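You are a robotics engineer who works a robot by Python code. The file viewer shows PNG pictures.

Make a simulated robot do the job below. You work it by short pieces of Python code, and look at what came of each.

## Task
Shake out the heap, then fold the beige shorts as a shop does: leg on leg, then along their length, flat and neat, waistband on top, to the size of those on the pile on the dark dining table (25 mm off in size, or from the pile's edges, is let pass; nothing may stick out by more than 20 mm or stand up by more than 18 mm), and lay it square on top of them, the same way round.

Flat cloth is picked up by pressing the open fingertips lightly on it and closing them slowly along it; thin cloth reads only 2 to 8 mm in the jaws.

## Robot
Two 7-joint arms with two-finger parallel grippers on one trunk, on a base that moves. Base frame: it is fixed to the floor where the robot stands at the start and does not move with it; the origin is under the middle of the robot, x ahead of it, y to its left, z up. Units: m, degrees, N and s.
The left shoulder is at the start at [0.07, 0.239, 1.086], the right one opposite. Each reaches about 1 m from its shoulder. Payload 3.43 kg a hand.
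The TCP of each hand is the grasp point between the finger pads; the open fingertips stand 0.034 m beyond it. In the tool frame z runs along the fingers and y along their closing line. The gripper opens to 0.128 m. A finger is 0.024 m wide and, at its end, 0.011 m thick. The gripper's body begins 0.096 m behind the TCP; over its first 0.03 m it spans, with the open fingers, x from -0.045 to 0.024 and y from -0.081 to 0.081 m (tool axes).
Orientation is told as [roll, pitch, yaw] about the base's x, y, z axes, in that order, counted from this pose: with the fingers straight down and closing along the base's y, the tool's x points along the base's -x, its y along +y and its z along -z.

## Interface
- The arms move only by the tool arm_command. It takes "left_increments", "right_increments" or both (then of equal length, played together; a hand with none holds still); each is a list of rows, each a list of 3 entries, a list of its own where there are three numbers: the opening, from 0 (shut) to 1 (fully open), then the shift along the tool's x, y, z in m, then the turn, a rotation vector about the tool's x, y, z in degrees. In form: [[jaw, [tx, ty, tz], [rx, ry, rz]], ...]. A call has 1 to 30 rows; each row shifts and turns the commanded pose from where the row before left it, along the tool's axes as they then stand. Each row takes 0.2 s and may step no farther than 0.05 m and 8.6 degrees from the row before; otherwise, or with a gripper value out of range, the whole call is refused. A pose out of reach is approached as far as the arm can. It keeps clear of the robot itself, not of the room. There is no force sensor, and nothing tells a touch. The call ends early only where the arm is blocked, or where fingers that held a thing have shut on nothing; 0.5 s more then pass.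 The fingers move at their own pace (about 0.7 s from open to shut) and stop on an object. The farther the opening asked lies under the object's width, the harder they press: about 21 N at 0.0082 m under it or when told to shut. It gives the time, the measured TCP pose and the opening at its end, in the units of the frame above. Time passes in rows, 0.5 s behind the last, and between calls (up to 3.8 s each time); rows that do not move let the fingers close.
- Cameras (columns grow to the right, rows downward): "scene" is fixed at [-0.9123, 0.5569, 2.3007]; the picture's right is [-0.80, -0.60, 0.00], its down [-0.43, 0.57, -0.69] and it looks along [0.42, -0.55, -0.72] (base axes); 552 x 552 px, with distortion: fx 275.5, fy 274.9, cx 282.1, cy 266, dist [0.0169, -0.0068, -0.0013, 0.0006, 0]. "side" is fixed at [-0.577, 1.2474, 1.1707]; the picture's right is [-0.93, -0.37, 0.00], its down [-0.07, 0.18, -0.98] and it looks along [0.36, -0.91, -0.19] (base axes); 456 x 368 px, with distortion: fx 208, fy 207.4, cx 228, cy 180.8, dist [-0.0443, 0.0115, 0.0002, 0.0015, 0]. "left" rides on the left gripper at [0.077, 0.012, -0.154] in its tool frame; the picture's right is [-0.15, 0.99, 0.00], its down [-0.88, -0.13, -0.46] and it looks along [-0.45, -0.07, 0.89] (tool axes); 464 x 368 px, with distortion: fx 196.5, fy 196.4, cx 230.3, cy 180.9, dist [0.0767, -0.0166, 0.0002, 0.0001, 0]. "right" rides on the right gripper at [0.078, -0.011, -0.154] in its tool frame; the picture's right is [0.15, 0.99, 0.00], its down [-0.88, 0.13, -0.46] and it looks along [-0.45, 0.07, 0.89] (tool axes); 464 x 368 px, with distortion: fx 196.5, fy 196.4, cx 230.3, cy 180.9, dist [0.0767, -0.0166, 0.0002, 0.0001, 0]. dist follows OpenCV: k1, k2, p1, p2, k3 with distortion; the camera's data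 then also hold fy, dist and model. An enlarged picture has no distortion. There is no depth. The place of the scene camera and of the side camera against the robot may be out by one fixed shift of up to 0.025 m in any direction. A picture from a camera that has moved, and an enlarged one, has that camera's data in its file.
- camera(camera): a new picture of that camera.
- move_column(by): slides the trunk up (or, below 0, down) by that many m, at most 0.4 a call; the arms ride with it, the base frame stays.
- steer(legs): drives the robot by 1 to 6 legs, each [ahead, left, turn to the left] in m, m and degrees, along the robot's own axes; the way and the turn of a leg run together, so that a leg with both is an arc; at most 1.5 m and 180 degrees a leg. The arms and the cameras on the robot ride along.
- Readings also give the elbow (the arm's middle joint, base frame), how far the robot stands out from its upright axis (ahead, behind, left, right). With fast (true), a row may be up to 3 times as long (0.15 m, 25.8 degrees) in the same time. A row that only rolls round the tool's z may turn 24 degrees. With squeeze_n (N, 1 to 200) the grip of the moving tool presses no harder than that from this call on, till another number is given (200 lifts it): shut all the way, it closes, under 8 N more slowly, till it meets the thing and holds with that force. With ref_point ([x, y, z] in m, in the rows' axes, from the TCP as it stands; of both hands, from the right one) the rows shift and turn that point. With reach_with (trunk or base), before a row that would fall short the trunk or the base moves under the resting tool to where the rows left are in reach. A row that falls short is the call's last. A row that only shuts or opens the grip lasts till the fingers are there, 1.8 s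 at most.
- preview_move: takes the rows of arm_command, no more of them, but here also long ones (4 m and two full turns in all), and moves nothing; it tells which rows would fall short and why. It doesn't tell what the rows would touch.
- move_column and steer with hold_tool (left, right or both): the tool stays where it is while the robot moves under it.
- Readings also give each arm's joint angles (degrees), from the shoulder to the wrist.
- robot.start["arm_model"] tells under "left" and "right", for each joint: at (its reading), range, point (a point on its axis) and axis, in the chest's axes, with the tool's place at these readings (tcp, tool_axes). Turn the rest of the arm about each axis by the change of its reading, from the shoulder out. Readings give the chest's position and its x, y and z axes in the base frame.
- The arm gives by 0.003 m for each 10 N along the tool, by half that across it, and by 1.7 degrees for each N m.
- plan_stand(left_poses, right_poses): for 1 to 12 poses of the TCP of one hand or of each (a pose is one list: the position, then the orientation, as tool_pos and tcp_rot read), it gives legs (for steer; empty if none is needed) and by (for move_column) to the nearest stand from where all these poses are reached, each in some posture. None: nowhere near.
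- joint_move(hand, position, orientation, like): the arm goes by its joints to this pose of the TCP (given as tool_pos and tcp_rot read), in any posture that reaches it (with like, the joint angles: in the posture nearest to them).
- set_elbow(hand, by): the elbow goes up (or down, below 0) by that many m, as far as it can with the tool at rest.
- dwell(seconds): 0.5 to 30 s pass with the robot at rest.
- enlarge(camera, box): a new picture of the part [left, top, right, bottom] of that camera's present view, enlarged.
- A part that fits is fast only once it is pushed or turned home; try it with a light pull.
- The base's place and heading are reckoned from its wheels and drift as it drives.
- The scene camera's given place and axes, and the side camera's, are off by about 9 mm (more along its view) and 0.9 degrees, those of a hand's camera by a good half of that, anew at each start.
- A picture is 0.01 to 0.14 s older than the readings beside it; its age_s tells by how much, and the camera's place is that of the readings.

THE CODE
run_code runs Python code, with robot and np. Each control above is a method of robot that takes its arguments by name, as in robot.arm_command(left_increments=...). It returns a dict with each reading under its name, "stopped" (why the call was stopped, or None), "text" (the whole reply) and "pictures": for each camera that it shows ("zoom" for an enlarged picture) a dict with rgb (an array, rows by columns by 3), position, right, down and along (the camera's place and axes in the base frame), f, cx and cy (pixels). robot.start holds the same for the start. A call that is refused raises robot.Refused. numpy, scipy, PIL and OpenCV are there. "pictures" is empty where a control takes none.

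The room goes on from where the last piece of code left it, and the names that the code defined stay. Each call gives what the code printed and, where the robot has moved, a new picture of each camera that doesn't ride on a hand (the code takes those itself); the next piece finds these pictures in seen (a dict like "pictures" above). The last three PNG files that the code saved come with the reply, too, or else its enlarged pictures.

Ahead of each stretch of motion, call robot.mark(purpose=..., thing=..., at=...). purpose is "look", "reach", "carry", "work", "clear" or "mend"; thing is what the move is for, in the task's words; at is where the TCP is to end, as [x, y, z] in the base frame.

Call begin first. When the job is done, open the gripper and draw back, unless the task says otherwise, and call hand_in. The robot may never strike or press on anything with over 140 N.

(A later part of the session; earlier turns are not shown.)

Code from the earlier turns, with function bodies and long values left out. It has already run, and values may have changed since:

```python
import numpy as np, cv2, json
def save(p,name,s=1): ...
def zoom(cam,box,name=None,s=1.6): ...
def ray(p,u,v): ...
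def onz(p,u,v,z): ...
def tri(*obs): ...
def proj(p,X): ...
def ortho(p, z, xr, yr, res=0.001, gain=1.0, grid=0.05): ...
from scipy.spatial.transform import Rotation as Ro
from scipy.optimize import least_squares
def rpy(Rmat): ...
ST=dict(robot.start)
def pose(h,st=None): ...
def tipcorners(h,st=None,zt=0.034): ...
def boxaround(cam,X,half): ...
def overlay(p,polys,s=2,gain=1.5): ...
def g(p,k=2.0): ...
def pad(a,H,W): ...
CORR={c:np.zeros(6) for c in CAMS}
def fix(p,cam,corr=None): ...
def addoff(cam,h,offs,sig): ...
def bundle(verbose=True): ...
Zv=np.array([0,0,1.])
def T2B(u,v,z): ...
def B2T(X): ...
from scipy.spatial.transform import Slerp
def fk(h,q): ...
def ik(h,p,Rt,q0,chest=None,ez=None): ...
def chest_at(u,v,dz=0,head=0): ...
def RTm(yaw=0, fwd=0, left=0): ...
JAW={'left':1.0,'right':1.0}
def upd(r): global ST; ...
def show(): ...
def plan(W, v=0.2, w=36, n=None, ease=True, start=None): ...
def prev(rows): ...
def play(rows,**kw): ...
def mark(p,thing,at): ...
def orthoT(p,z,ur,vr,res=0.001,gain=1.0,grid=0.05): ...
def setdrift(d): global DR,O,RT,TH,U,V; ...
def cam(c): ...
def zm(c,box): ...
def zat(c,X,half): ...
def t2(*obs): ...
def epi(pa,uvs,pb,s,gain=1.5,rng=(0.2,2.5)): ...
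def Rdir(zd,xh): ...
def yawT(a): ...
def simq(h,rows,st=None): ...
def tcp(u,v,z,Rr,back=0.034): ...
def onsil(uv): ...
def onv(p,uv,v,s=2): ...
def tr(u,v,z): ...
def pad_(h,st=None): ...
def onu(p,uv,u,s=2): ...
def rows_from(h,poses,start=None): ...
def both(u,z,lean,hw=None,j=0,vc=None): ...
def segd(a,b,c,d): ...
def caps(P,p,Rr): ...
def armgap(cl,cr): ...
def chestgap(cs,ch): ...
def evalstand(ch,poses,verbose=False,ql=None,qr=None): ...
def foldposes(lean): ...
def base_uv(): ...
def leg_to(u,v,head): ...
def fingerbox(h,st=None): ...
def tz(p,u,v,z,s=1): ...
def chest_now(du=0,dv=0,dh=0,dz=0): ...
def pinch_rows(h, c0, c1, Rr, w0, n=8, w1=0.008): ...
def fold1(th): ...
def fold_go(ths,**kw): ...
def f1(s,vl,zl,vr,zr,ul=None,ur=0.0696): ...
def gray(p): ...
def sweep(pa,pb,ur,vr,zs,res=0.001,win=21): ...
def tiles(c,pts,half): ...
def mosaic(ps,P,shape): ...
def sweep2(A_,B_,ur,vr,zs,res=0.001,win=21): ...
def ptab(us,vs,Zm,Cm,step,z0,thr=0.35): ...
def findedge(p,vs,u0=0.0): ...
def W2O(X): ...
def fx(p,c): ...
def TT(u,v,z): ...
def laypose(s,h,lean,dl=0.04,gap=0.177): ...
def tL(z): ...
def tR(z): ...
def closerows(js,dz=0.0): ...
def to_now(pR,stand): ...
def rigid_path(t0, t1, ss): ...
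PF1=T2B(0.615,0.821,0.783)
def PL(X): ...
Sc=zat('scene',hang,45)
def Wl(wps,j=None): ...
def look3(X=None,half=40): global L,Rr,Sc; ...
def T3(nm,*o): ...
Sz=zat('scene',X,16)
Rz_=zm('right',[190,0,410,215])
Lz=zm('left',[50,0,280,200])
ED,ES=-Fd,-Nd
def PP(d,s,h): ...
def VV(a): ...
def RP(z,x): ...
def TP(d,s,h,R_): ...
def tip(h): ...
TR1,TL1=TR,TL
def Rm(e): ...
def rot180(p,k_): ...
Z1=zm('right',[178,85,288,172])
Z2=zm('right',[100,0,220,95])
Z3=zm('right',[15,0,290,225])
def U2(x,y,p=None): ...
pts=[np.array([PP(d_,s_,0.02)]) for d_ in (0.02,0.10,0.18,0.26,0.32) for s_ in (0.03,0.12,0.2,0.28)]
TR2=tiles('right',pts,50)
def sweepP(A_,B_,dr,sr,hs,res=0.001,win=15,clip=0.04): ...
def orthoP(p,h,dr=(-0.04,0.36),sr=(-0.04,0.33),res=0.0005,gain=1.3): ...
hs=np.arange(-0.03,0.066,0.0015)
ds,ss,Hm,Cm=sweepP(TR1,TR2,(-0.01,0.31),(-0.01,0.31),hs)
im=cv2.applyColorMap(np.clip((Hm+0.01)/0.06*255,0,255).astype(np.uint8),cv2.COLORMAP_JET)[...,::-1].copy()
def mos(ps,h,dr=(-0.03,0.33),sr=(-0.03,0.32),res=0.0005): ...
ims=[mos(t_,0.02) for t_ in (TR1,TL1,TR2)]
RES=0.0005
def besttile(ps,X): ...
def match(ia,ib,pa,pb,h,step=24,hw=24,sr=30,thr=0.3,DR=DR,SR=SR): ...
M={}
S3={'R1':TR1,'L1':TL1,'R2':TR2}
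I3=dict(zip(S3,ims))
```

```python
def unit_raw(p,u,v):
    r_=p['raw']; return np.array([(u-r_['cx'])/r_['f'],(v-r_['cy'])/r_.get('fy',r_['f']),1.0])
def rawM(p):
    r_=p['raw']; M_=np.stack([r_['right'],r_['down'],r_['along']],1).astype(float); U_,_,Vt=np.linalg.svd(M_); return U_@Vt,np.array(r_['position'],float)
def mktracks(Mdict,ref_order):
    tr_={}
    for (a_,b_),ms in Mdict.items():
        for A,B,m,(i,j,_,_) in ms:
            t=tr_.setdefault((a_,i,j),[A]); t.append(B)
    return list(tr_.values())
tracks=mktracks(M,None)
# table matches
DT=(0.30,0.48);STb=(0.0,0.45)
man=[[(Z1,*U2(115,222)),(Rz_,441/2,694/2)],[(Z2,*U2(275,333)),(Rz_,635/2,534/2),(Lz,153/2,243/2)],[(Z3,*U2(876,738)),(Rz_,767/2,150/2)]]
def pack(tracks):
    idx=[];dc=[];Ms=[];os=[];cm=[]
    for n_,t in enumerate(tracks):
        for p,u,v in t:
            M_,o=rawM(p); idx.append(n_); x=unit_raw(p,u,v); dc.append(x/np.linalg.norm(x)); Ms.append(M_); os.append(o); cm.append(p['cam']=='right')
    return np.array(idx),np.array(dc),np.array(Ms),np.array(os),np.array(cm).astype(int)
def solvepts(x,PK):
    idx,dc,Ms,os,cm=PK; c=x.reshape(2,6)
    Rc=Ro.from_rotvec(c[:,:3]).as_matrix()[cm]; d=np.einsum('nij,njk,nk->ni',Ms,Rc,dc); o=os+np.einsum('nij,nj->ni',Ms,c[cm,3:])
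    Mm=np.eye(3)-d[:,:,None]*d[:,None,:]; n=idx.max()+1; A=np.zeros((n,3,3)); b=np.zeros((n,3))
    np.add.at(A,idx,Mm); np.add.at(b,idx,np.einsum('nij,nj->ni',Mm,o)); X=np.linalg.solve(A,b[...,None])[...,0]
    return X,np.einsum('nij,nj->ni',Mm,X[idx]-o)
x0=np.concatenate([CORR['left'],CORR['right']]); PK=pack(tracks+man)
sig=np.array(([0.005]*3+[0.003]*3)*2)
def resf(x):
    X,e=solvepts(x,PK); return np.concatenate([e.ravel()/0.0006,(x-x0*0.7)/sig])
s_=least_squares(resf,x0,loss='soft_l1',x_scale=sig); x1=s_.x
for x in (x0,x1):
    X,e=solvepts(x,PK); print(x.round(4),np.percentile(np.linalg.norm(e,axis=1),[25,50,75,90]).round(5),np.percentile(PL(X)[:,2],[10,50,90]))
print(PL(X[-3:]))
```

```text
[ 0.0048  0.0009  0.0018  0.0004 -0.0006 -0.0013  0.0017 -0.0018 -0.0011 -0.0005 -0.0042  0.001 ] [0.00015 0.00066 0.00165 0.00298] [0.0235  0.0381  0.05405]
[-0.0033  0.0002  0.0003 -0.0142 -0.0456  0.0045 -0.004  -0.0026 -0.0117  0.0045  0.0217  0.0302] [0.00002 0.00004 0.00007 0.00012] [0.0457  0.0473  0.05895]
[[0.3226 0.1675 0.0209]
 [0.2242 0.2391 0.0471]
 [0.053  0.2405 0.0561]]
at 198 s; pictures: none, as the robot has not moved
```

```python
def vid(p): 
    return tuple(np.round(p['raw']['position'],4))
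def pack(tracks):
    idx=[];dc=[];Ms=[];os=[];cm=[];vi=[];keys={}
    for n_,t in enumerate(tracks):
        for p,u,v in t:
            M_,o=rawM(p); idx.append(n_); x=unit_raw(p,u,v); dc.append(x/np.linalg.norm(x)); Ms.append(M_); os.append(o); cm.append(p['cam']=='right')
            kk=None
            for k2 in keys:
                if np.linalg.norm(np.array(k2)-o)<0.001: kk=k2
            if kk is None: kk=tuple(o); keys[kk]=len(keys)
            vi.append(keys[kk])
    return np.array(idx),np.array(dc),np.array(Ms),np.array(os),np.array(cm).astype(int),np.array(vi),keys
def solvepts(x,PK):
    idx,dc,Ms,os,cm,vi,keys=PK; c=x[:12].reshape(2,6); w=x[12:].reshape(-1,6)
    Rc=Ro.from_rotvec(c[:,:3]).as_matrix()[cm]; d=np.einsum('nij,njk,nk->ni',Ms,Rc,dc); o=os+np.einsum('nij,nj->ni',Ms,c[cm,3:])
    d=np.einsum('nij,nj->ni',Ro.from_rotvec(w[:,:3]).as_matrix()[vi],d); o=o+w[vi,3:]
    Mm=np.eye(3)-d[:,:,None]*d[:,None,:]; n=idx.max()+1; A=np.zeros((n,3,3)); b=np.zeros((n,3))
    np.add.at(A,idx,Mm); np.add.at(b,idx,np.einsum('nij,nj->ni',Mm,o)); X=np.linalg.solve(A,b[...,None])[...,0]
    D=X[idx]-o
    return X,np.einsum('nij,nj->ni',Mm,D)/np.linalg.norm(D,axis=1)[:,None]
def runBA(tracks,sa=0.004):
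    PK=pack(tracks); nv=len(PK[-1]); xp=np.concatenate([x0*0.7,np.zeros(6*nv)])
    sig=np.array(([0.005]*3+[0.003]*3)*2+([0.0015]*3+[0.0006]*3)*nv)
    def resf(x):
        X,e=solvepts(x,PK); en=np.linalg.norm(e,axis=1,keepdims=True)/0.001; e=e/np.sqrt(np.sqrt(1+en**2)*(1+en/8))
        return np.concatenate([e.ravel()/sa,(x-xp)/sig])
    x=least_squares(resf,xp,x_scale=sig).x; X,e=solvepts(x,PK)
    print(x[:12].round(4),'\n',x[12:].reshape(-1,6).round(4),np.percentile(np.linalg.norm(e,axis=1),[25,50,75,90]).round(5),np.percentile(PL(X)[:,2],[10,50,90]))
    return x,X,e,PK
for sa in (0.004,0.002,0.001):
    x1,X,e,PK=runBA(tracks+man,sa); print(PL(X[-3:]))
```

```text
[-0.0003 -0.0017  0.0069  0.0017 -0.0011 -0.0024 -0.0026 -0.0026 -0.0036 -0.0022 -0.003   0.0018] 
 [[ 0.0002  0.0006  0.0003 -0.0001  0.      0.    ]
 [-0.0002 -0.0004 -0.0004 -0.      0.0001  0.    ]
 [-0.0001  0.     -0.0003  0.0001 -0.0001 -0.0001]] [0.00006 0.00015 0.00027 0.00049] [0.0255  0.02725 0.03965]
[[ 0.3095  0.1834 -0.0033]
 [ 0.1974  0.2665  0.0267]
 [ 0.0017  0.2699  0.037 ]]
[-0.0029 -0.0029  0.007   0.0018 -0.0019 -0.0024 -0.004  -0.0032 -0.003  -0.0019 -0.0036  0.0014] 
 [[ 0.0002  0.0009  0.0003 -0.0001  0.      0.0001]
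 [-0.0004 -0.0006 -0.0004 -0.      0.0001  0.    ]
 [-0.0001  0.0001 -0.0005  0.0002 -0.0001 -0.0001]] [0.00005 0.0001  0.00018 0.00035] [0.02535 0.027   0.04025]
[[ 0.3097  0.1838 -0.0034]
 [ 0.1975  0.267   0.0265]
 [ 0.0017  0.2705  0.0367]]
[-0.0041 -0.0038  0.0068  0.0019 -0.0025 -0.0024 -0.0052 -0.0037 -0.0028 -0.0017 -0.004   0.0011] 
 [[ 0.0003  0.0011  0.0002 -0.0002  0.      0.0002]
 [-0.0005 -0.0007 -0.0004 -0.0001  0.0001 -0.    ]
 [-0.0002  0.0001 -0.0006  0.0002 -0.0001 -0.0002]] [0.00004 0.00009 0.00015 0.00031] [0.02535 0.0269  0.0408 ]
[[ 0.3099  0.184  -0.0033]
 [ 0.1977  0.2674  0.0265]
 [ 0.0019  0.2708  0.0367]]
at 198 s; pictures: none, as the robot has not moved
```

```python
x1,X,e,PK=runBA(tracks+man,0.002)
CORR0={k_:v_.copy() for k_,v_ in CORR.items()}
CORR['left'],CORR['right']=x1[:6].copy(),x1[6:12].copy()
def refix(p,x=None,PK_=None):
    q=fx(p['raw'],p['cam'])
    if 'g' in p: q['g']=p['g']
    if x is not None:
        o=np.array(p['raw']['position'])
        for k2,i_ in PK_[-1].items():
            if np.linalg.norm(np.array(k2)-o)<0.001:
                w=x[12:].reshape(-1,6)[i_]; Rw=Ro.from_rotvec(w[:3]).as_matrix(); q['position']=q['position']+w[3:]
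                for k_ in ('right','down','along'): q[k_]=Rw@q[k_]
    return q
TR1c,TL1c,TR2c=[[refix(p,x1,PK) for p in T_] for T_ in (TR1,TL1,TR2)]
Z1,Z2,Z3,Rz_,Lz=[refix(p,x1,PK) for p in (Z1,Z2,Z3,Rz_,Lz)]
def sweepM(sets,dr,sr,hs,res=0.0006,win=24,clip=0.02):
    ds=np.arange(dr[0],dr[1],res); ss=np.arange(sr[0],sr[1],res); A,Bv=np.meshgrid(ds,ss,indexing='ij'); S={}
    bl=lambda a: cv2.GaussianBlur(a,(0,0),win/3.5)
    for h in hs:
        P=PF1+A.reshape(-1,1)*ED+Bv.reshape(-1,1)*ES+h*Zv
        I=[np.clip(mosaic(ps,P,A.shape),-clip,clip) for ps in sets]; Q=[bl(a*a) for a in I]
        for i in range(len(I)):
            for j in range(i+1,len(I)): S.setdefault((i,j),[]).append((bl(I[i]*I[j])/np.sqrt(Q[i]*Q[j]+1e-12)).astype(np.float32))
    return ds,ss,{k_:np.array(v_) for k_,v_ in S.items()}
hs=np.arange(-0.01,0.066,0.001)
ds,ss,SS=sweepM([TR1c,TL1c,TR2c],(-0.02,0.31),(-0.02,0.31),hs)
def hview(S,thr,lo=0.0,hi=0.06):
    Hm,Cm=hs[S.argmax(0)],S.max(0)
    im=cv2.applyColorMap(np.clip((Hm-lo)/(hi-lo)*255,0,255).astype(np.uint8),cv2.COLORMAP_JET)[...,::-1].copy(); im[Cm<thr]=0
    return Hm,Cm,im
Hm,Cm,im1=hview(SS[0,1],0.3); ptab(ds,ss,Hm,Cm,20,0,0.3)
Hm2,Cm2,im2=hview((SS[0,1]+SS[0,2]+SS[1,2])/3,0.2)
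save(np.hstack([im1,im2]),'a.png')
```

```text
[-0.0029 -0.0029  0.007   0.0018 -0.0019 -0.0024 -0.004  -0.0032 -0.003  -0.0019 -0.0036  0.0014] 
 [[ 0.0002  0.0009  0.0003 -0.0001  0.      0.0001]
 [-0.0004 -0.0006 -0.0004 -0.      0.0001  0.    ]
 [-0.0001  0.0001 -0.0005  0.0002 -0.0001 -0.0001]] [0.00005 0.0001  0.00018 0.00035] [0.02535 0.027   0.04025]
       -14   -2   10   22   34   46   58   70   82   94  106  118  130  142  154  166  178  190  202  214  226  238  250  262  274  286  298  310
  -14    .    .    .    .    .    .    .    .    .    .    .   11    .    .   14   64   63   61  -10  -10   22   -5   -8   65   65    .    .   14
   -2    .    .    .    .    .    .    .    .    .    .   20   20   21   22   23   23   24   25   26   26   29   31   32   32   33   29   20   12
   10    .    .    .    .    .    .    .    .   50   27   25   25   25   26   27   27   27   28   30   29   17   34   36   35   34   26   16    3
   22   32   -6  -10   45   47   44    .    .    .   29   28   27   28   28   29   29   29   28   29   26   13   31   34   29   32   24   14    1
   34   26    0  -10   44   44   42   39   35   32   30   30   30   29   30   31   30   29   40   27   24   11   -3   32   26   30   22   11    0
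   46   40   17   41   41   43   42   40   37   33   29   28   28   28   29   29   29   28   43   31   23    9   -3   30   24   28   19   10    4
   58   36    1   43   42   42   40   36   33   30   27   26   26   26   26   26   65   56   45   33   22   11   22   27   21   26   19    8    3
   70   44    4   44   44   43   39   34   30   28   26   25   25   24   25   25   65   58   45   33   23   20   21   23   21   24   18    7    2
   82   36   -3  -10   44   43   41    .   30   27   25   26   26   26   26   26   26   26   25   33   23   19   22   44   21   23   15    5    0
   94   44    1  -10   44   42   40   35   31   27   26   26   26   27   27   27   27   27   26   26   24   20   21   44   34   24   15    5   -1
  106   42    1   38   44   43   37   34   30   27   25   25   25   25   26   28   30   30    .   25   24   65   55   45   35   24   15    6    0
  118   42   -1  -10   42   41   35   32   28   26   25   25   25   26   26   26   29   31   31   29   26   23   22   28   20   23   16    6   -5
  130   31   15  -10   39   41   32   29   28   25   26   26   25   25   26   26   27   29   31   30   29   27   25   23   23   24   22   15   -3
  142   40   10   31   36   40   33   29   27   26   26   26   26   25   25   27   26   27   28   27   31   27   26   27   26   28   26   18   12
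  154   42    1   30   36   39    .   28   26   25   26   25   26   25   25   27   27   27   27   52   38   26   16    7   29   26   26   21   14
  166   40    0   30   34   37   33   28   26   26   26   26   25   26   25   25   26   26   29   30   29   25   18   28   30   26   18  -10  -10
  178   37   -7   30   34   34   31   28   26   26   26   25   25   25   25   26   28   29   31   30   28   22   20   28   30   24   15    7    0
  190   31   -6   32   34   33   27   27   27   27   26   26   26   26   26   28   29   30   31   28   24   19   19   25   29   21   13    3   -3
  202   26   32   34   34   30   27   27   28   28   27   26   26   26   28   30   29   29   29   24   20   15   15   21   25   21   13    5   -3
  214   17   28    2   34   29   27   27   28   29   29   29   30   30   31   31   29   27   26   23   25   16    .    .    .    .    .    .    .
  226    .  -10   -1    .   29   27    .    .    .   32   34   33   32   32   31   29   25   29   53   37   29    .    .    .    .    .    .    .
  238    .    .    .    .    .    .    .    .    .   34   32   31    .   26   26   26   28   37   43   39   30   21    .    .    .    .    .    .
  250    .    .    .    .    .    .    .    .    .    .    .    .    .    .    .    .   42   45   42   38   30   19    9   -2  -10    .    .    .
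  262    .    .    .    .    .    .    .    .    .    .    .    .    .    .    .    .    .   43   39   36   28   19   10    0  -10    .    .    .
  274    .    .    .    .    .    .    .    .    .    .    .    .    .    .    .    .    .    .    .    .    .    .    .    .    .    .    .    .
  286    .    .    .    .    .    .    .    .    .    .    .    .    .    .    .    .    .    .    .    .    .    .    .    .    .    .    .    .
  298    .    .    .    .    .    .    .    .    .    .    .    .    .    .    .    .    .    .    .    .    .    .    .    .    .    .    .    .
  310    .    .    .    .    .    .    .    .    .    .    .    .    .    .    .    .    .    .    .    .    .    .    .    .    .    .    .    .
at 198 s; pictures: a.png
```

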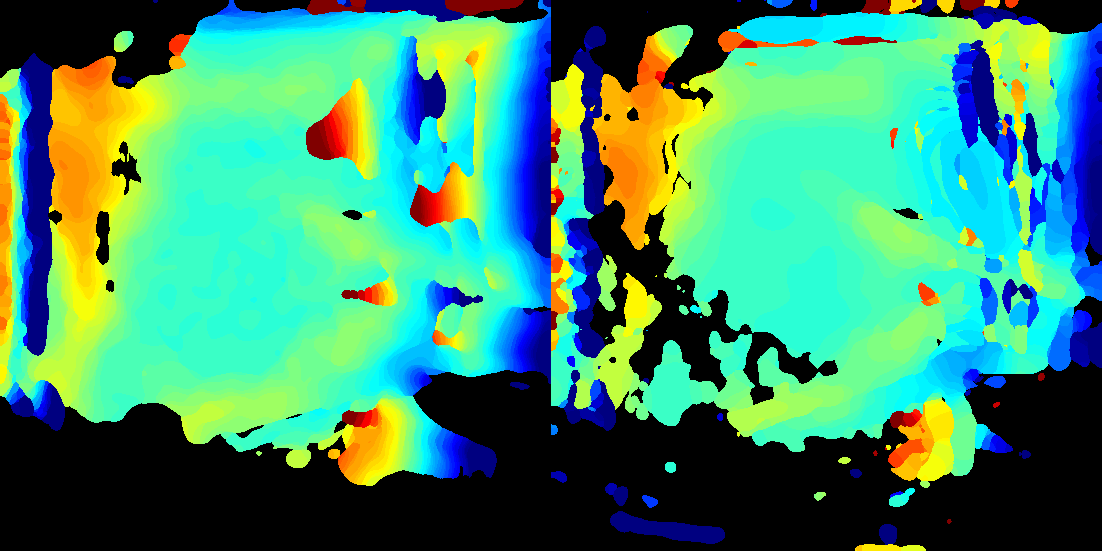

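```python
S=lambda x,y:(Sz,(x+0.5)/1.7-0.5,(y+0.5)/1.7-0.5)
T3('pile hem1',(Z1,*U2(211,323)),S(491,778))
T3('pile hem2',(Z1,*U2(115,222)),S(455,858))
T3('grey hem1',(Z1,*U2(201,376)),S(519,808))
T3('grey hem2',(Z1,*U2(115,276)),S(479,884))
T3('blue waist',(Z2,*U2(196,360)),S(701,420))
T3('grey waist',(Z2,*U2(137,413)),S(746,454))
T3('upper waist corner',(Z2,*U2(275,333)),S(645,360))
T3('lower waist corner',(Z2,*U2(480,590)),S(733,279))
T3('lower waist knee',(Z2,*U2(572,585)),S(708,230))
T3('lower leg corner',(Z1,*U2(374,338)),S(457,689))
T3('apex',(Z1,*U2(493,328)),S(447,587))
T3('top dent',(Z1,*U2(540,420)),S(473,548))
T3('top dent2',(Z1,*U2(582,441)),S(472,530))
T3('top hump',(Z1,*U2(720,472)),S(447,488))
T3('outer knee',(Z1,*U2(455,368)),S(475,595))
T3('outer knee2',(Z1,*U2(445,420)),S(500,597))
T3('outer bottom',(Z1,*U2(465,470)),S(514,594))
hs2=np.arange(-0.04,0.02,0.001)
ptsT=[np.array([PP(d_,s_,-0.02)]) for d_ in (0.26,0.32,0.38) for s_ in (0.1,0.18,0.26,0.32)]
for nm,pp in dict(tipc=[(147,78),(757,165)]).items():
    P_,R_=pose('right')
    for x,y in pp:
        o,d=ray(Z1,*U2(x,y)); ol=R_.T@(o-P_); dl_=R_.T@d
        print([(ol+(zz-ol[2])/dl_[2]*dl_).round(4) for zz in (0.034,)])
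print(ST['right_opening'] if 'right_opening' in ST else [k_ for k_ in ST if 'right' in k_])
```

```text
pile hem1 [ 0.292   0.197  -0.0009] [0.0008, 0.0008]
pile hem2 [ 0.3105  0.1836 -0.0046] [0.0009, 0.0009]
grey hem1 [ 0.2884  0.1962 -0.0172] [0.001, 0.001]
grey hem2 [ 0.3062  0.1826 -0.02  ] [0.0009, 0.0009]
blue waist [ 0.1926  0.2647 -0.0005] [0.0011, 0.0011]
grey waist [ 0.1911  0.2677 -0.0189] [0.0011, 0.0011]
upper waist corner [0.1982 0.2666 0.0291] [0.0015, 0.0015]
lower waist corner [0.1553 0.2845 0.0098] [0.0009, 0.0009]
lower waist knee [0.1619 0.2881 0.0342] [0.0011, 0.0011]
lower leg corner [0.2705 0.199  0.0132] [0.001, 0.001]
apex [0.2626 0.2102 0.0401] [0.0016, 0.0016]
top dent [0.2531 0.2189 0.0395] [0.0002, 0.0002]
top dent2 [0.2471 0.2201 0.0401] [0.0002, 0.0002]
top hump [0.2264 0.2168 0.0395] [0.0005, 0.0005]
outer knee [0.2651 0.2147 0.0356] [0.0012, 0.0012]
outer knee2 [0.2631 0.2183 0.0296] [0.0009, 0.0009]
outer bottom [0.2565 0.2199 0.0229] [0.0006, 0.0006]
[array([0.0106, 0.036 , 0.034 ])]
[array([ 0.0106, -0.0364,  0.034 ])]
['right_tool_pos', 'right_tcp_rot', 'right_grip_width', 'right_joint angles', 'right_elbow', "right joints allow a turn about the tool's z of"]
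at 198 s; pictures: none, as the robot has not moved
```

```python
Rv=RP((0,0,-1),(0,1,0))
W={'right':[(TP(0.236,0.186,0.062,Rv),Rv,0.0),(TP(0.233,0.184,0.042,Rv),Rv,0.0),(TP(0.247,0.183,0.0135,Rv),Rv,0.0)]}
rows=plan(W,v=[0.08,0.05,0.035],w=30); r=prev(rows)
r2=prev(plan({'right':W['right']+[(TP(0.29,0.178,0.012,Rv),Rv,0.0)]},v=0.05))
def lookR(X,half=50,gain=1.3,name='a.png'):
    p=zat('right',np.array([X]),half); save(rot180(p,gain),name,2); return p
if 'every row is in reach' in r['text'] and 'every row is in reach' in r2['text']:
    mark('work','beige shorts',TP(0.28,0.178,0.012,Rv))
    r=play(rows); show(); print(tip('right'))
    Z1=lookR(PP(0.255,0.2,0.015),55); Z3=zm('right',[15,0,330,250]); save(rot180(Z3,1.3),'b.png',2)
    Sc=zat('scene',np.array([PP(0.22,0.17,0.02)]),24); save(g(Sc,1.8),'c.png',1.7)
```

```text
13 rows; every row is in reach
18 rows; every row is in reach
left uvz [0.5779 0.8551 0.9641] xyz [1.1893, 0.5781, 0.9641] [-17.9, 5.8, -20.5] w 0.0333 q [83.0, 28.5, -93.5, 74.9, -77.9, 72.0, -132.8]
right uvz [0.3496 0.6705 0.832 ] xyz [0.9283, 0.4437, 0.832] [-0.4, 0.1, 71.2] w 0.0 q [59.6, 30.5, -85.3, 108.5, -118.8, 87.8, 162.6]
t 200.6 base [0.5026, 0.75, -23.6] chest [0.508, 0.7448, 1.2908] stopped None
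[0.2446 0.1821 0.015 ]
at 201 s; pictures: scene, side, a.png, b.png, c.png
```

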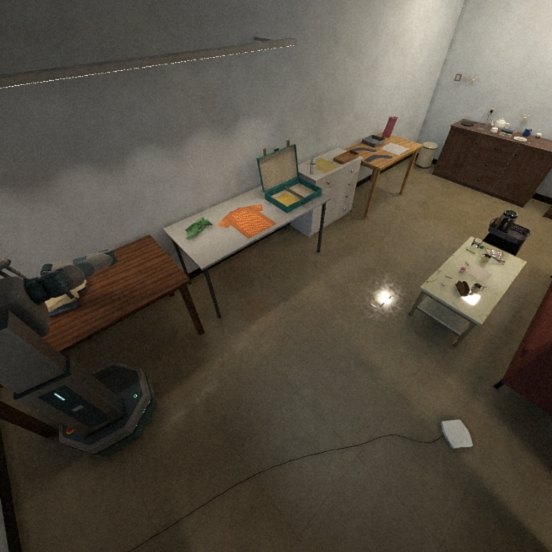

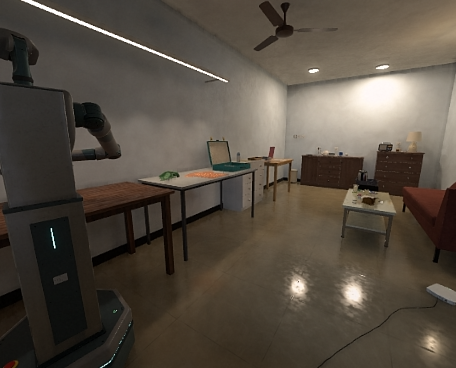

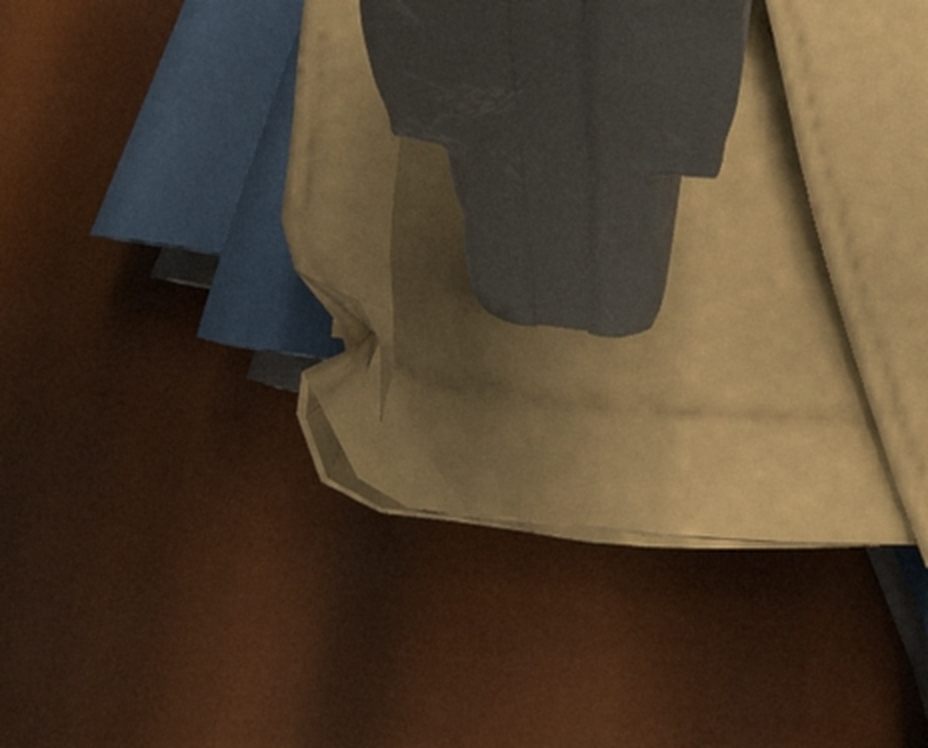

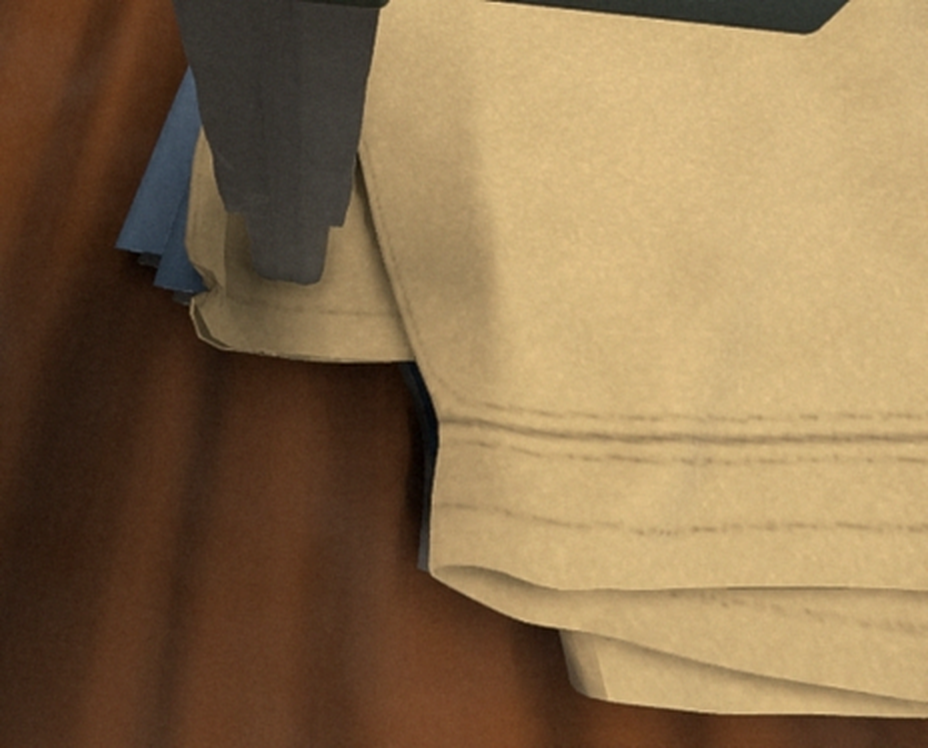

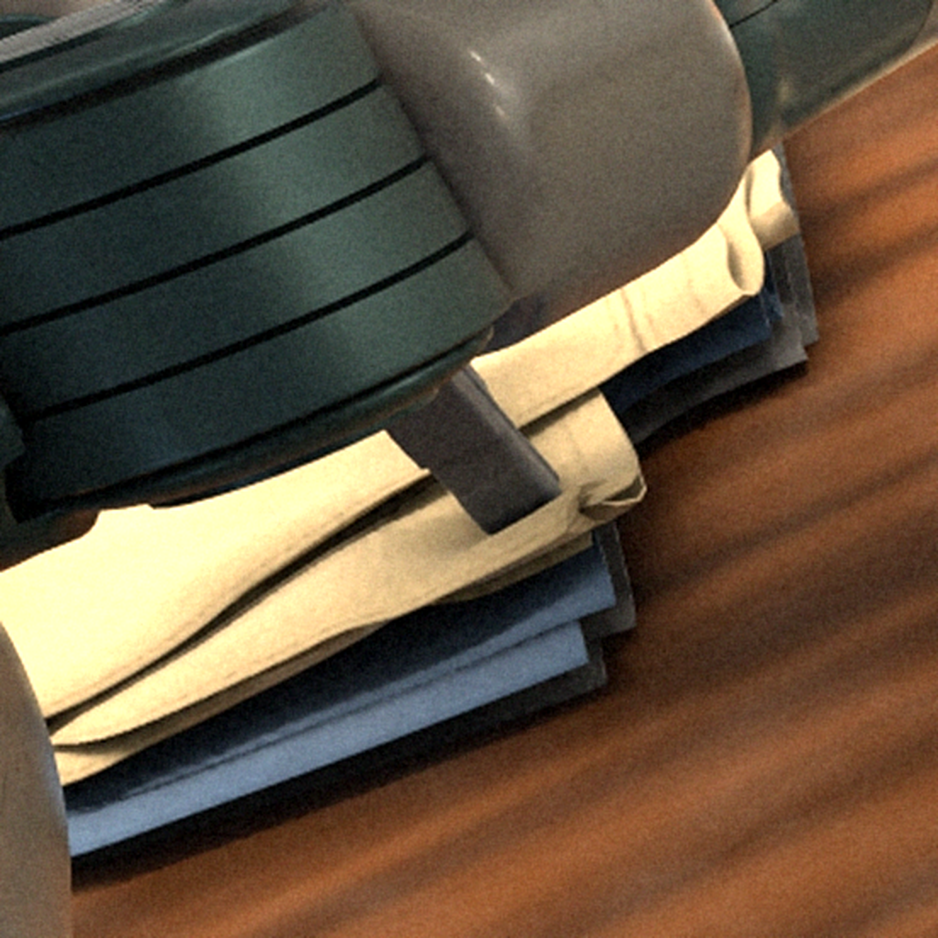

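```python
def rel(h,dv,jaw=None,n=3):
    p,R_=pose(h); t=R_.T@VV(dv)/n; j=JAW[h] if jaw is None else jaw
    return {h:[[j,[float(x) for x in t],[0,0,0]] for i in range(n)]}
r=play(rel('right',(0.02,-0.002,-0.0005),n=4)); print(tip('right'),r['stopped'])
Z1=lookR(PP(0.265,0.2,0.015),55); Z3=zm('right',[15,0,330,250]); save(rot180(Z3,1.3),'b.png',2)
Sc=zat('scene',np.array([PP(0.22,0.17,0.02)]),24); save(g(Sc,1.8),'c.png',1.7)
```

```text
[0.265  0.1803 0.0144] None
at 202 s; pictures: scene, side, a.png, b.png, c.png
```

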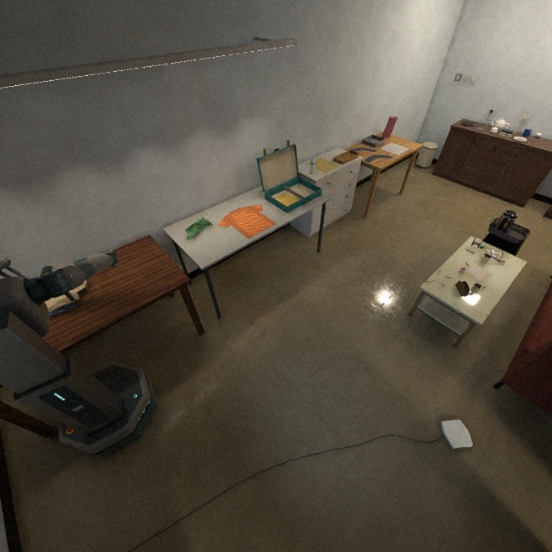

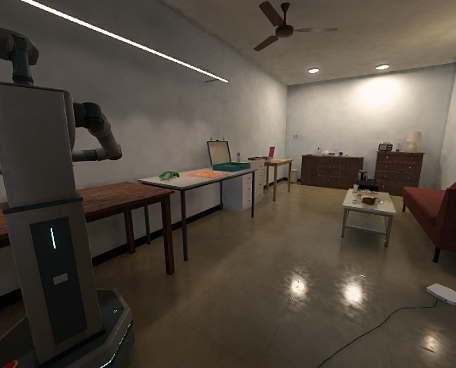

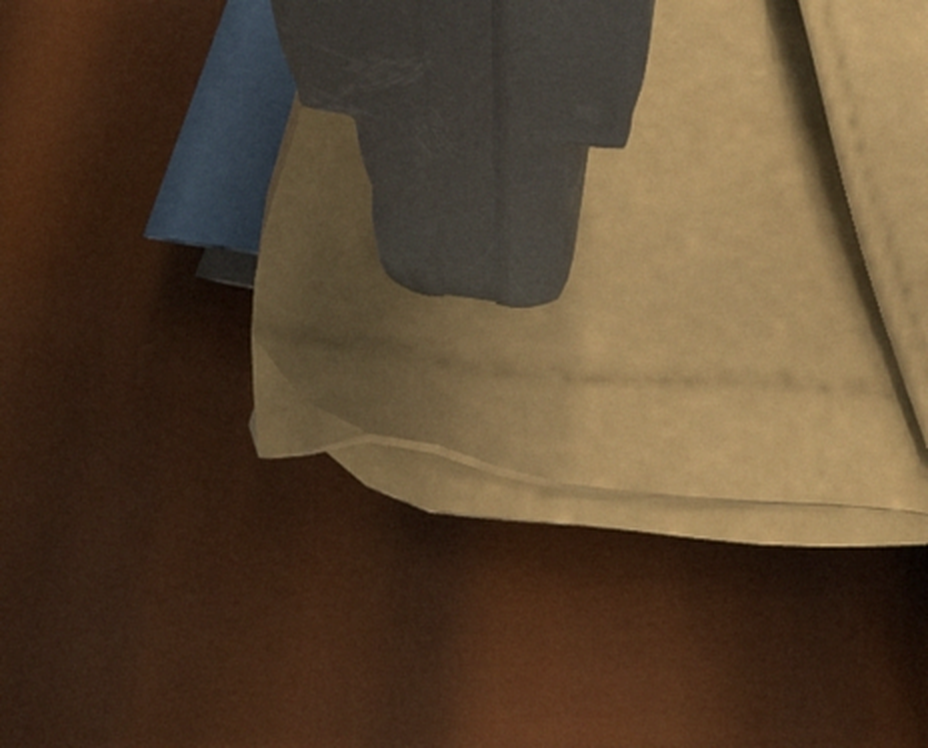

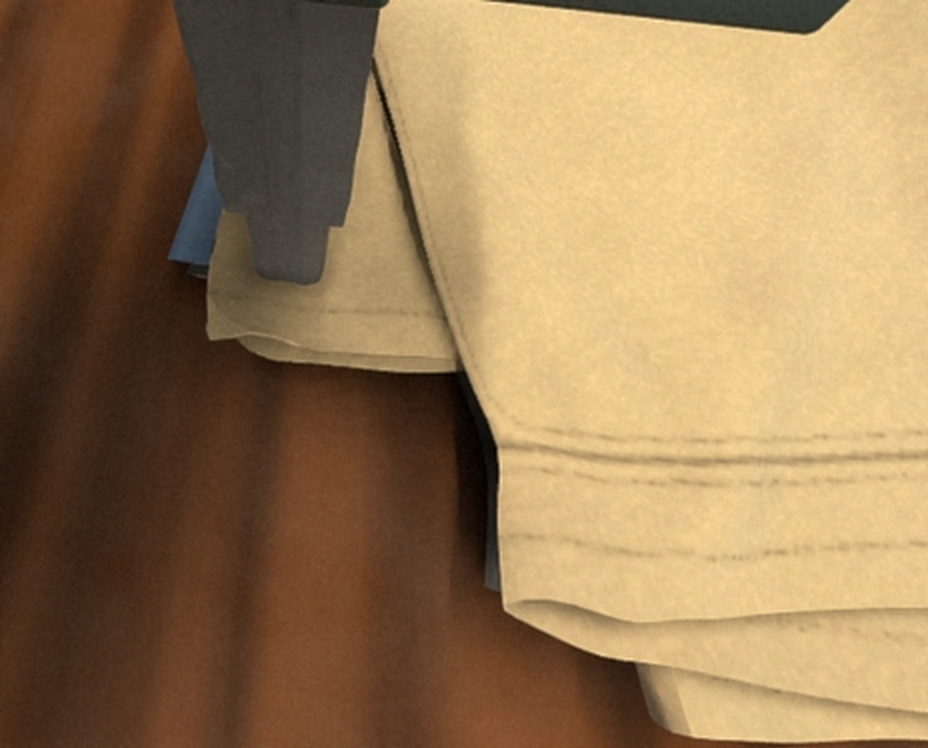

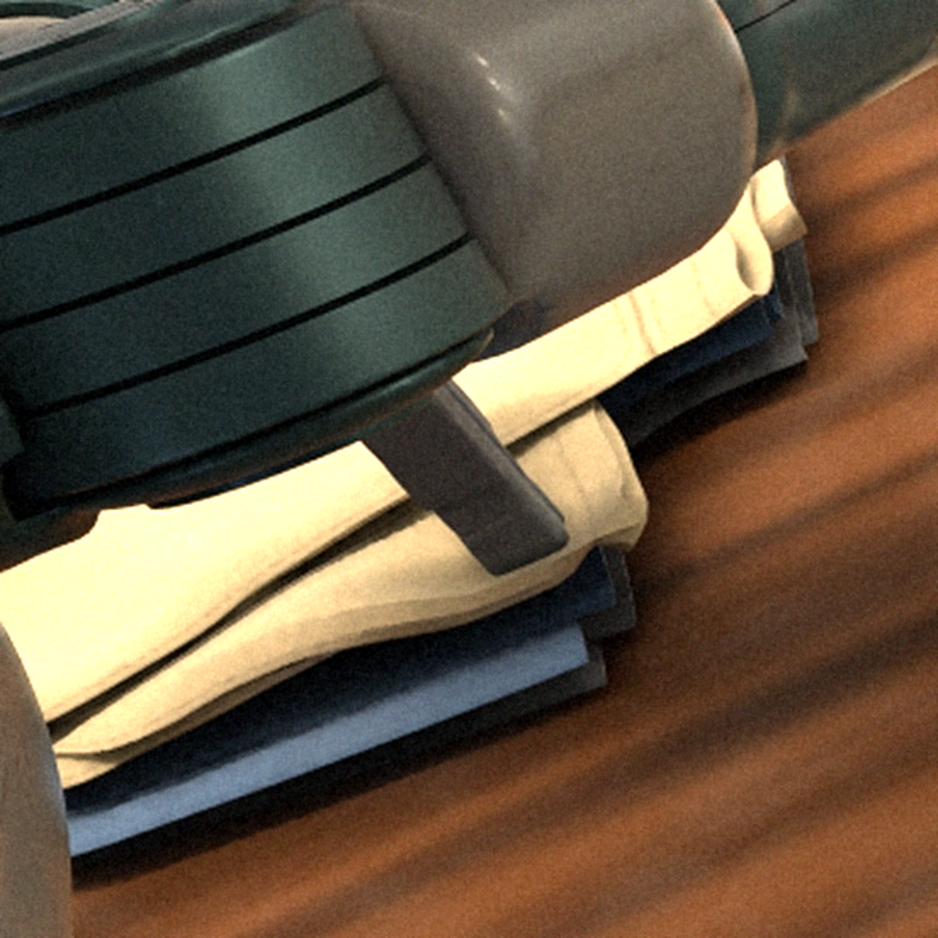

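```python
def QP(d,s,h,th,w):
    t=np.radians(th); R_=RP((-np.sin(t),0,-np.cos(t)),(0,1,0))
    return (TP(d+w/2*np.cos(t),s,h-w/2*np.sin(t),R_),R_,w/0.128)
off=0.0144-0.013   # measured minus commanded height while pressing
W={'right':[QP(0.252,0.181,0.0144+0.0015,-8,0.0),QP(0.24,0.182,0.0144+0.002,-12,0.014),QP(0.239,0.182,0.0144+0.002,-12,0.058),QP(0.239,0.182,0.0144,6.5,0.058)]}
def seq(hand,wps,ns):
    p,R_=pose(hand); j0=JAW[hand]; out=[]
    for (p1,R1,j1),n in zip(wps,ns):
        ps,Rs=p.copy(),R_.copy(); sl=Slerp([0,1],Ro.from_matrix([Rs,R1]))
        for i in range(1,n+1):
            a=ps+(p1-ps)*i/n; b=sl([i/n]).as_matrix()[0]
            out.append([float(j0+(j1-j0)*i/n),[float(x) for x in R_.T@(a-p)],[float(x) for x in np.degrees(Ro.from_matrix(R_.T@b).as_rotvec())]]); p,R_=a,b
        j0=j1
    return {hand:out}
rows=seq('right',W['right'],[2,2,4,3]); r=prev(rows)
if 'every row is in reach' in r['text']:
    mark('mend','beige shorts',W['right'][-1][0])
    r=play(rows); show(); print(tip('right'))
    Z1=lookR(PP(0.265,0.2,0.015),60); Z3=zm('right',[15,0,330,250]); save(rot180(Z3,1.3),'b.png',2)
    Sc=zat('scene',np.array([PP(0.22,0.17,0.02)]),24); save(g(Sc,1.8),'c.png',1.7)
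```

```text
11 rows; every row is in reach
left uvz [0.5776 0.8549 0.9644] xyz [1.189, 0.578, 0.9644] [-17.9, 5.8, -20.5] w 0.0333 q [83.0, 28.4, -93.5, 74.8, -77.8, 72.1, -132.8]
right uvz [0.3212 0.6739 0.8283] xyz [0.9012, 0.4528, 0.8283] [-6.0, -0.1, 71.4] w 0.058 q [56.4, 32.6, -85.9, 116.8, -127.6, 88.5, 168.3]
t 204.6 base [0.5025, 0.75, -23.7] chest [0.5073, 0.7448, 1.2902] stopped None
[0.2699 0.1821 0.0115]
at 205 s; pictures: scene, side, a.png, b.png, c.png
```

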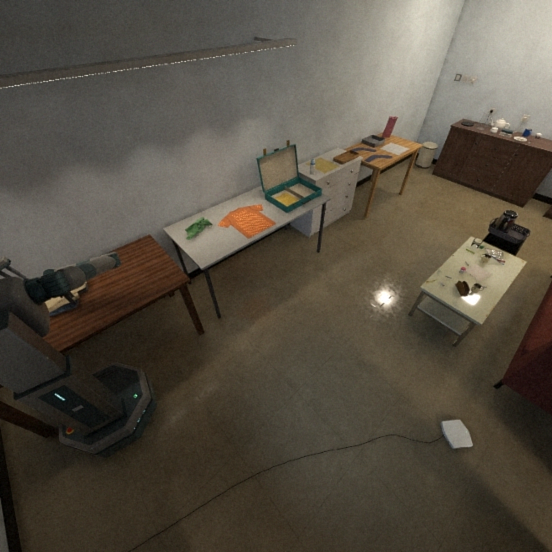

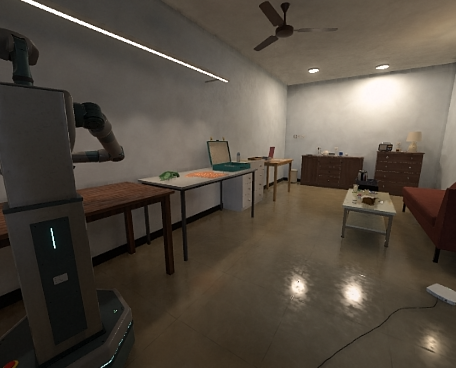

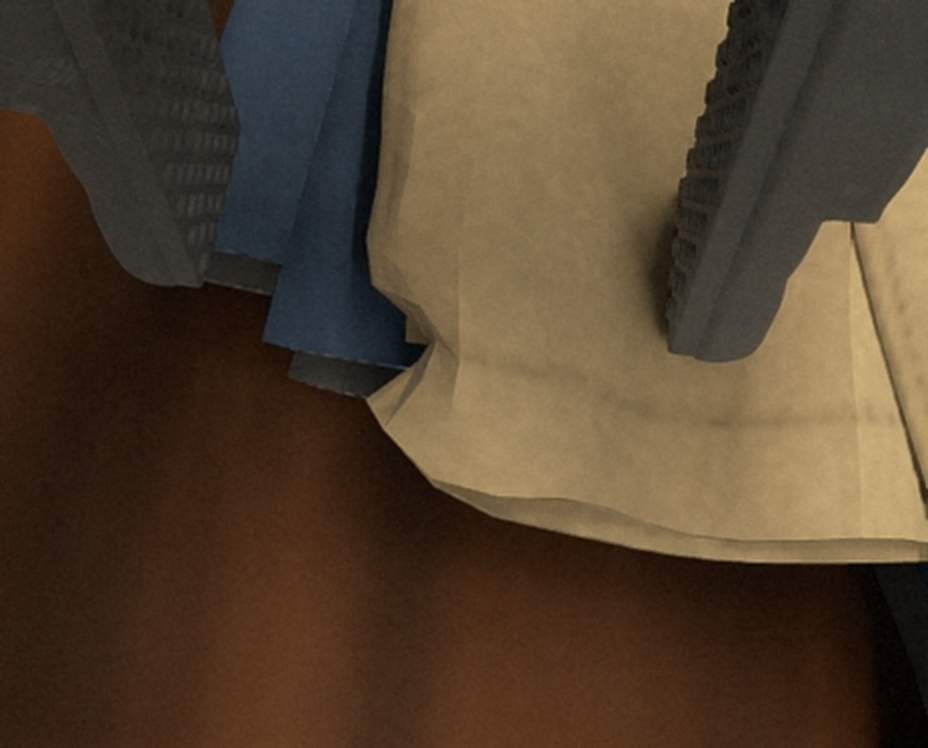

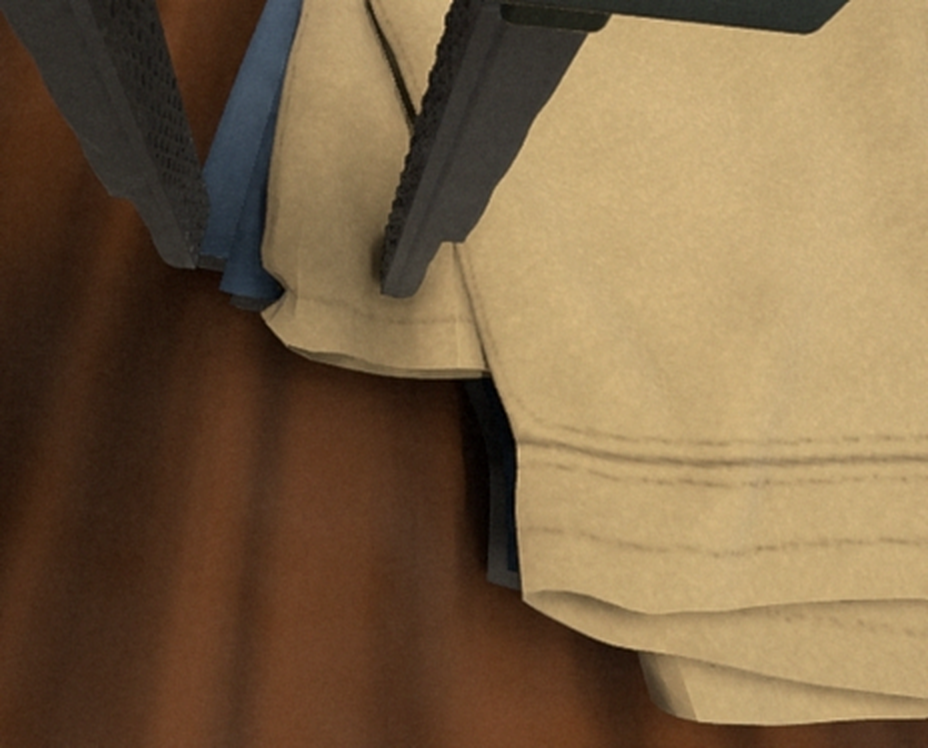

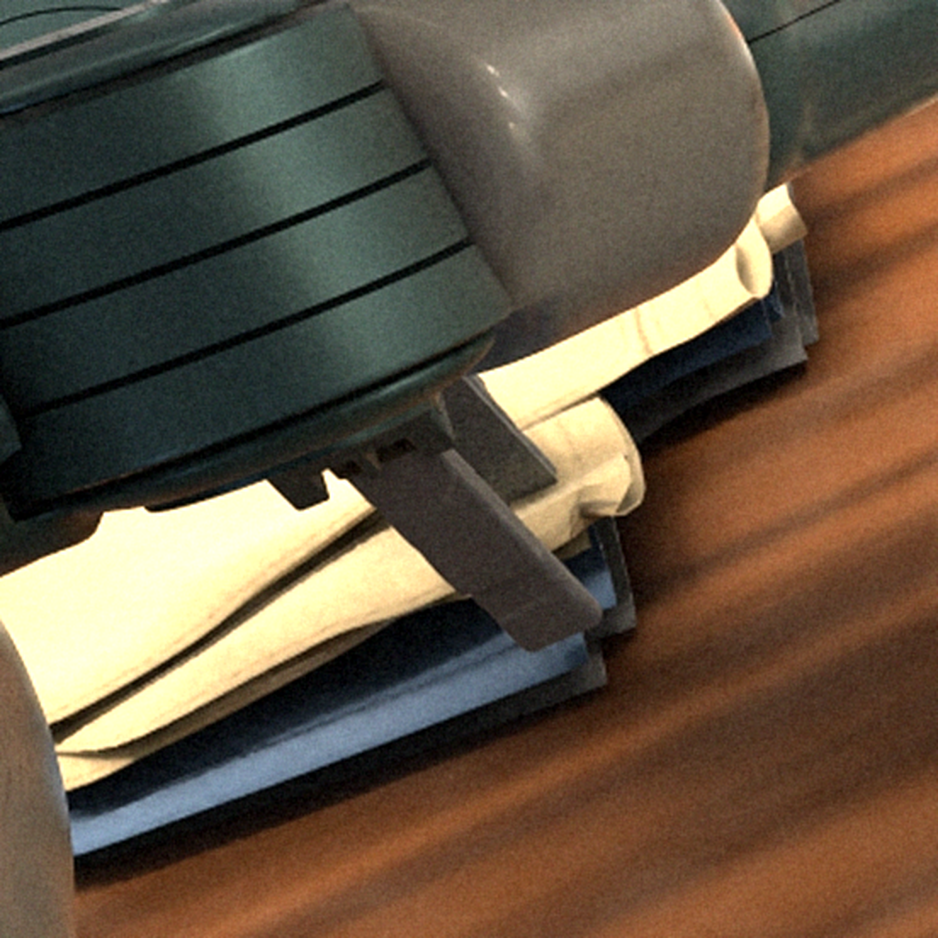

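```python
t0=tip('right'); r=play(rel('right',(0,0,-0.003),n=1)); t1=tip('right'); print(t0,t1,ST['right_tcp_rot'],r['stopped'])
Z1=lookR(PP(0.265,0.2,0.015),60)
Sc=zat('scene',np.array([PP(0.27,0.18,0.01)]),12); save(g(Sc,2.2),'c.png',1.7)
```

```text
[0.2699 0.1821 0.0115] [0.2698 0.182  0.0109] [-5.9, -0.1, 71.4] None
at 205 s; pictures: scene, side, a.png, c.png
```

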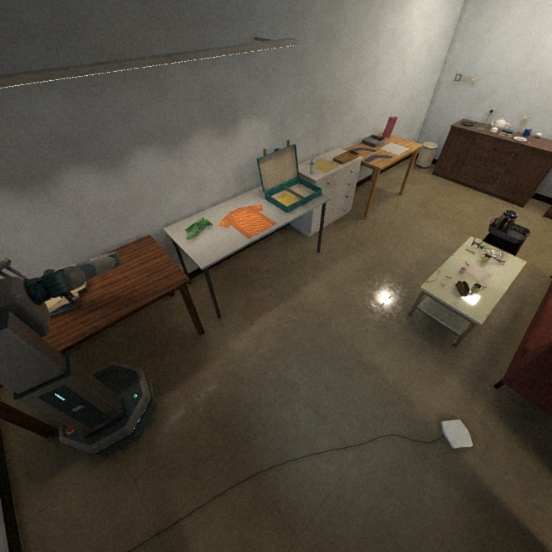

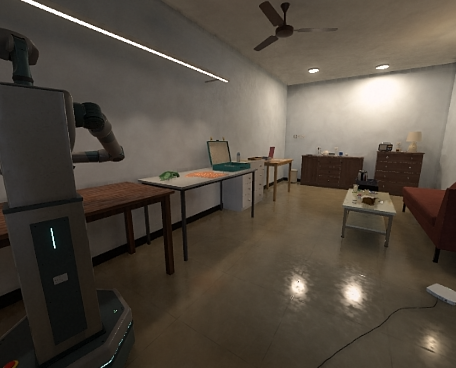

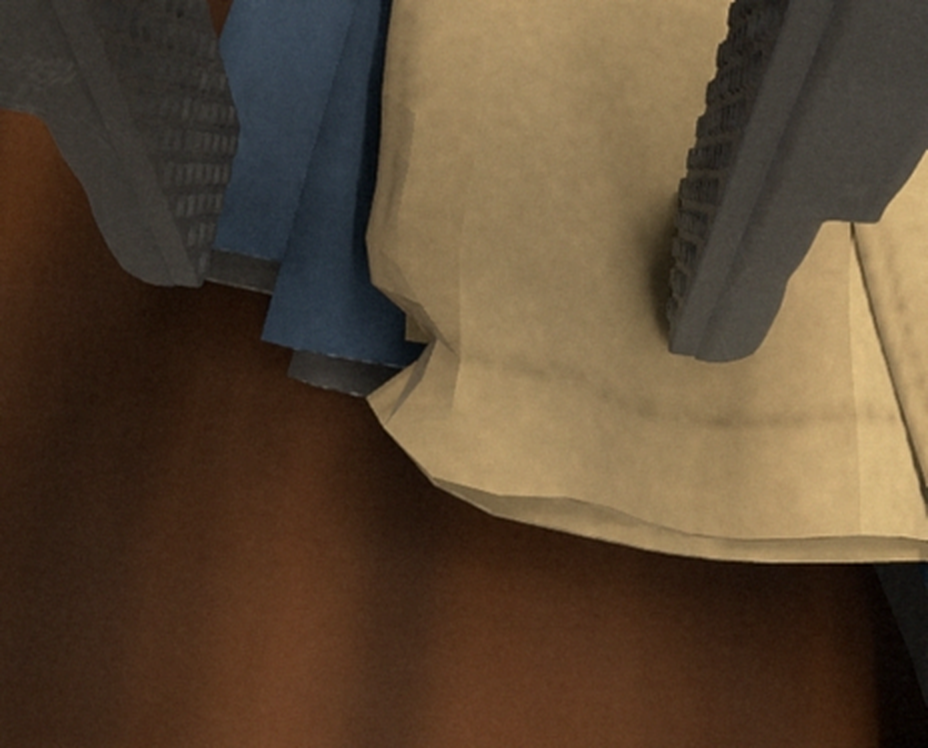

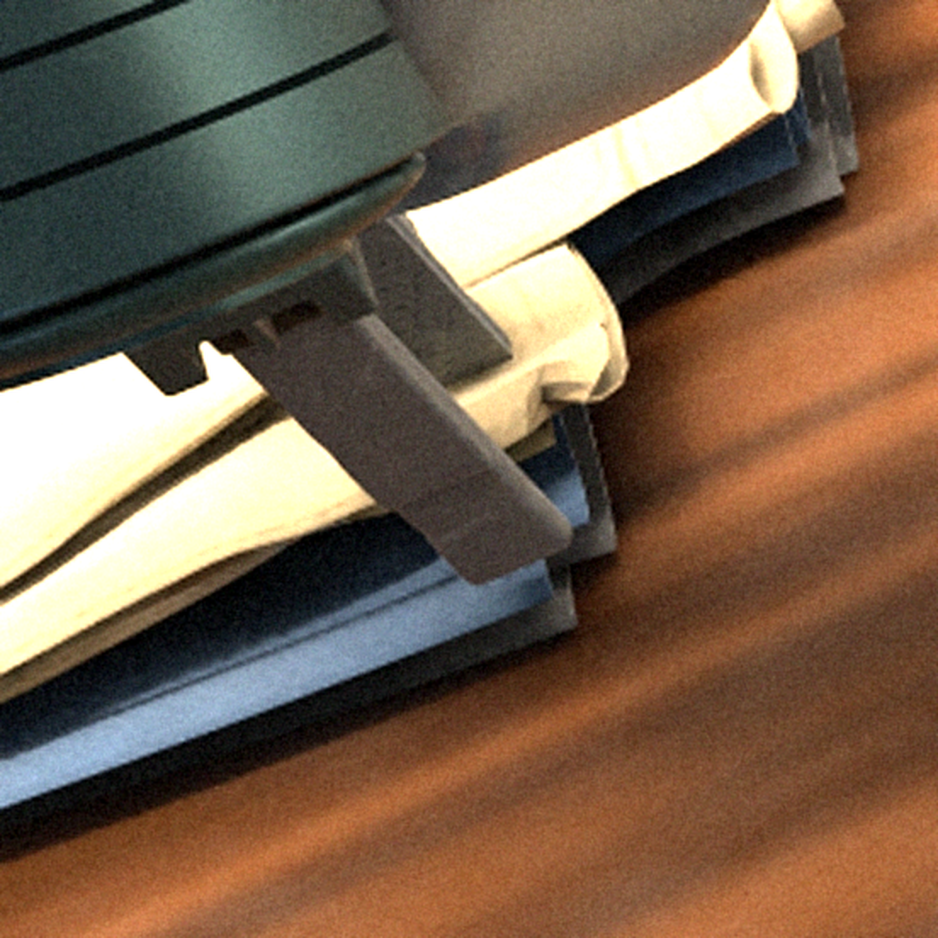

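```python
p_,R_=pose('right'); th0=5.9
def QO(ho,th,w,d=0.241,s=0.182):
    return QP(d,s,ho+(w+0.011)*np.sin(np.radians(th)),th,w)
ho=0.0109-(0.029+0.011)*np.sin(np.radians(th0)); print(ho)
wps=[QO(ho+0.0025,6.3,0.05),QO(ho+0.0025,8.4,0.03),QO(ho+0.0022,11,0.015),QO(ho+0.0022,12,0.008)]
wps.append((wps[-1][0],wps[-1][1],0.0))
rows=seq('right',wps,[1,3,3,2,1]); r=prev(rows)
if 'every row is in reach' in r['text']:
    mark('reach','beige shorts',wps[-1][0])
    r=play(rows); show(); print(tip('right'))
    Z1=lookR(PP(0.255,0.2,0.015),55); Z3=zm('right',[15,0,330,250]); save(rot180(Z3,1.3),'b.png',2)
    Sc=zat('scene',np.array([PP(0.24,0.17,0.02)]),18); save(g(Sc,2),'c.png',1.7)
```

```text
0.006788298528510127
10 rows; every row is in reach
left uvz [0.5772 0.8552 0.9645] xyz [1.1886, 0.5784, 0.9645] [-17.9, 5.8, -20.5] w 0.0333 q [83.0, 28.3, -93.5, 74.5, -77.8, 72.1, -133.0]
right uvz [0.3398 0.6729 0.829 ] xyz [0.9192, 0.448, 0.829] [-12.3, 0.2, 71.3] w 0.0085 q [53.5, 32.3, -83.3, 117.2, -135.5, 89.4, 167.4]
t 207.5 base [0.5025, 0.75, -23.7] chest [0.5058, 0.7457, 1.2903] stopped None
[0.2476 0.181  0.0128]
at 208 s; pictures: scene, side, a.png, b.png, c.png
```

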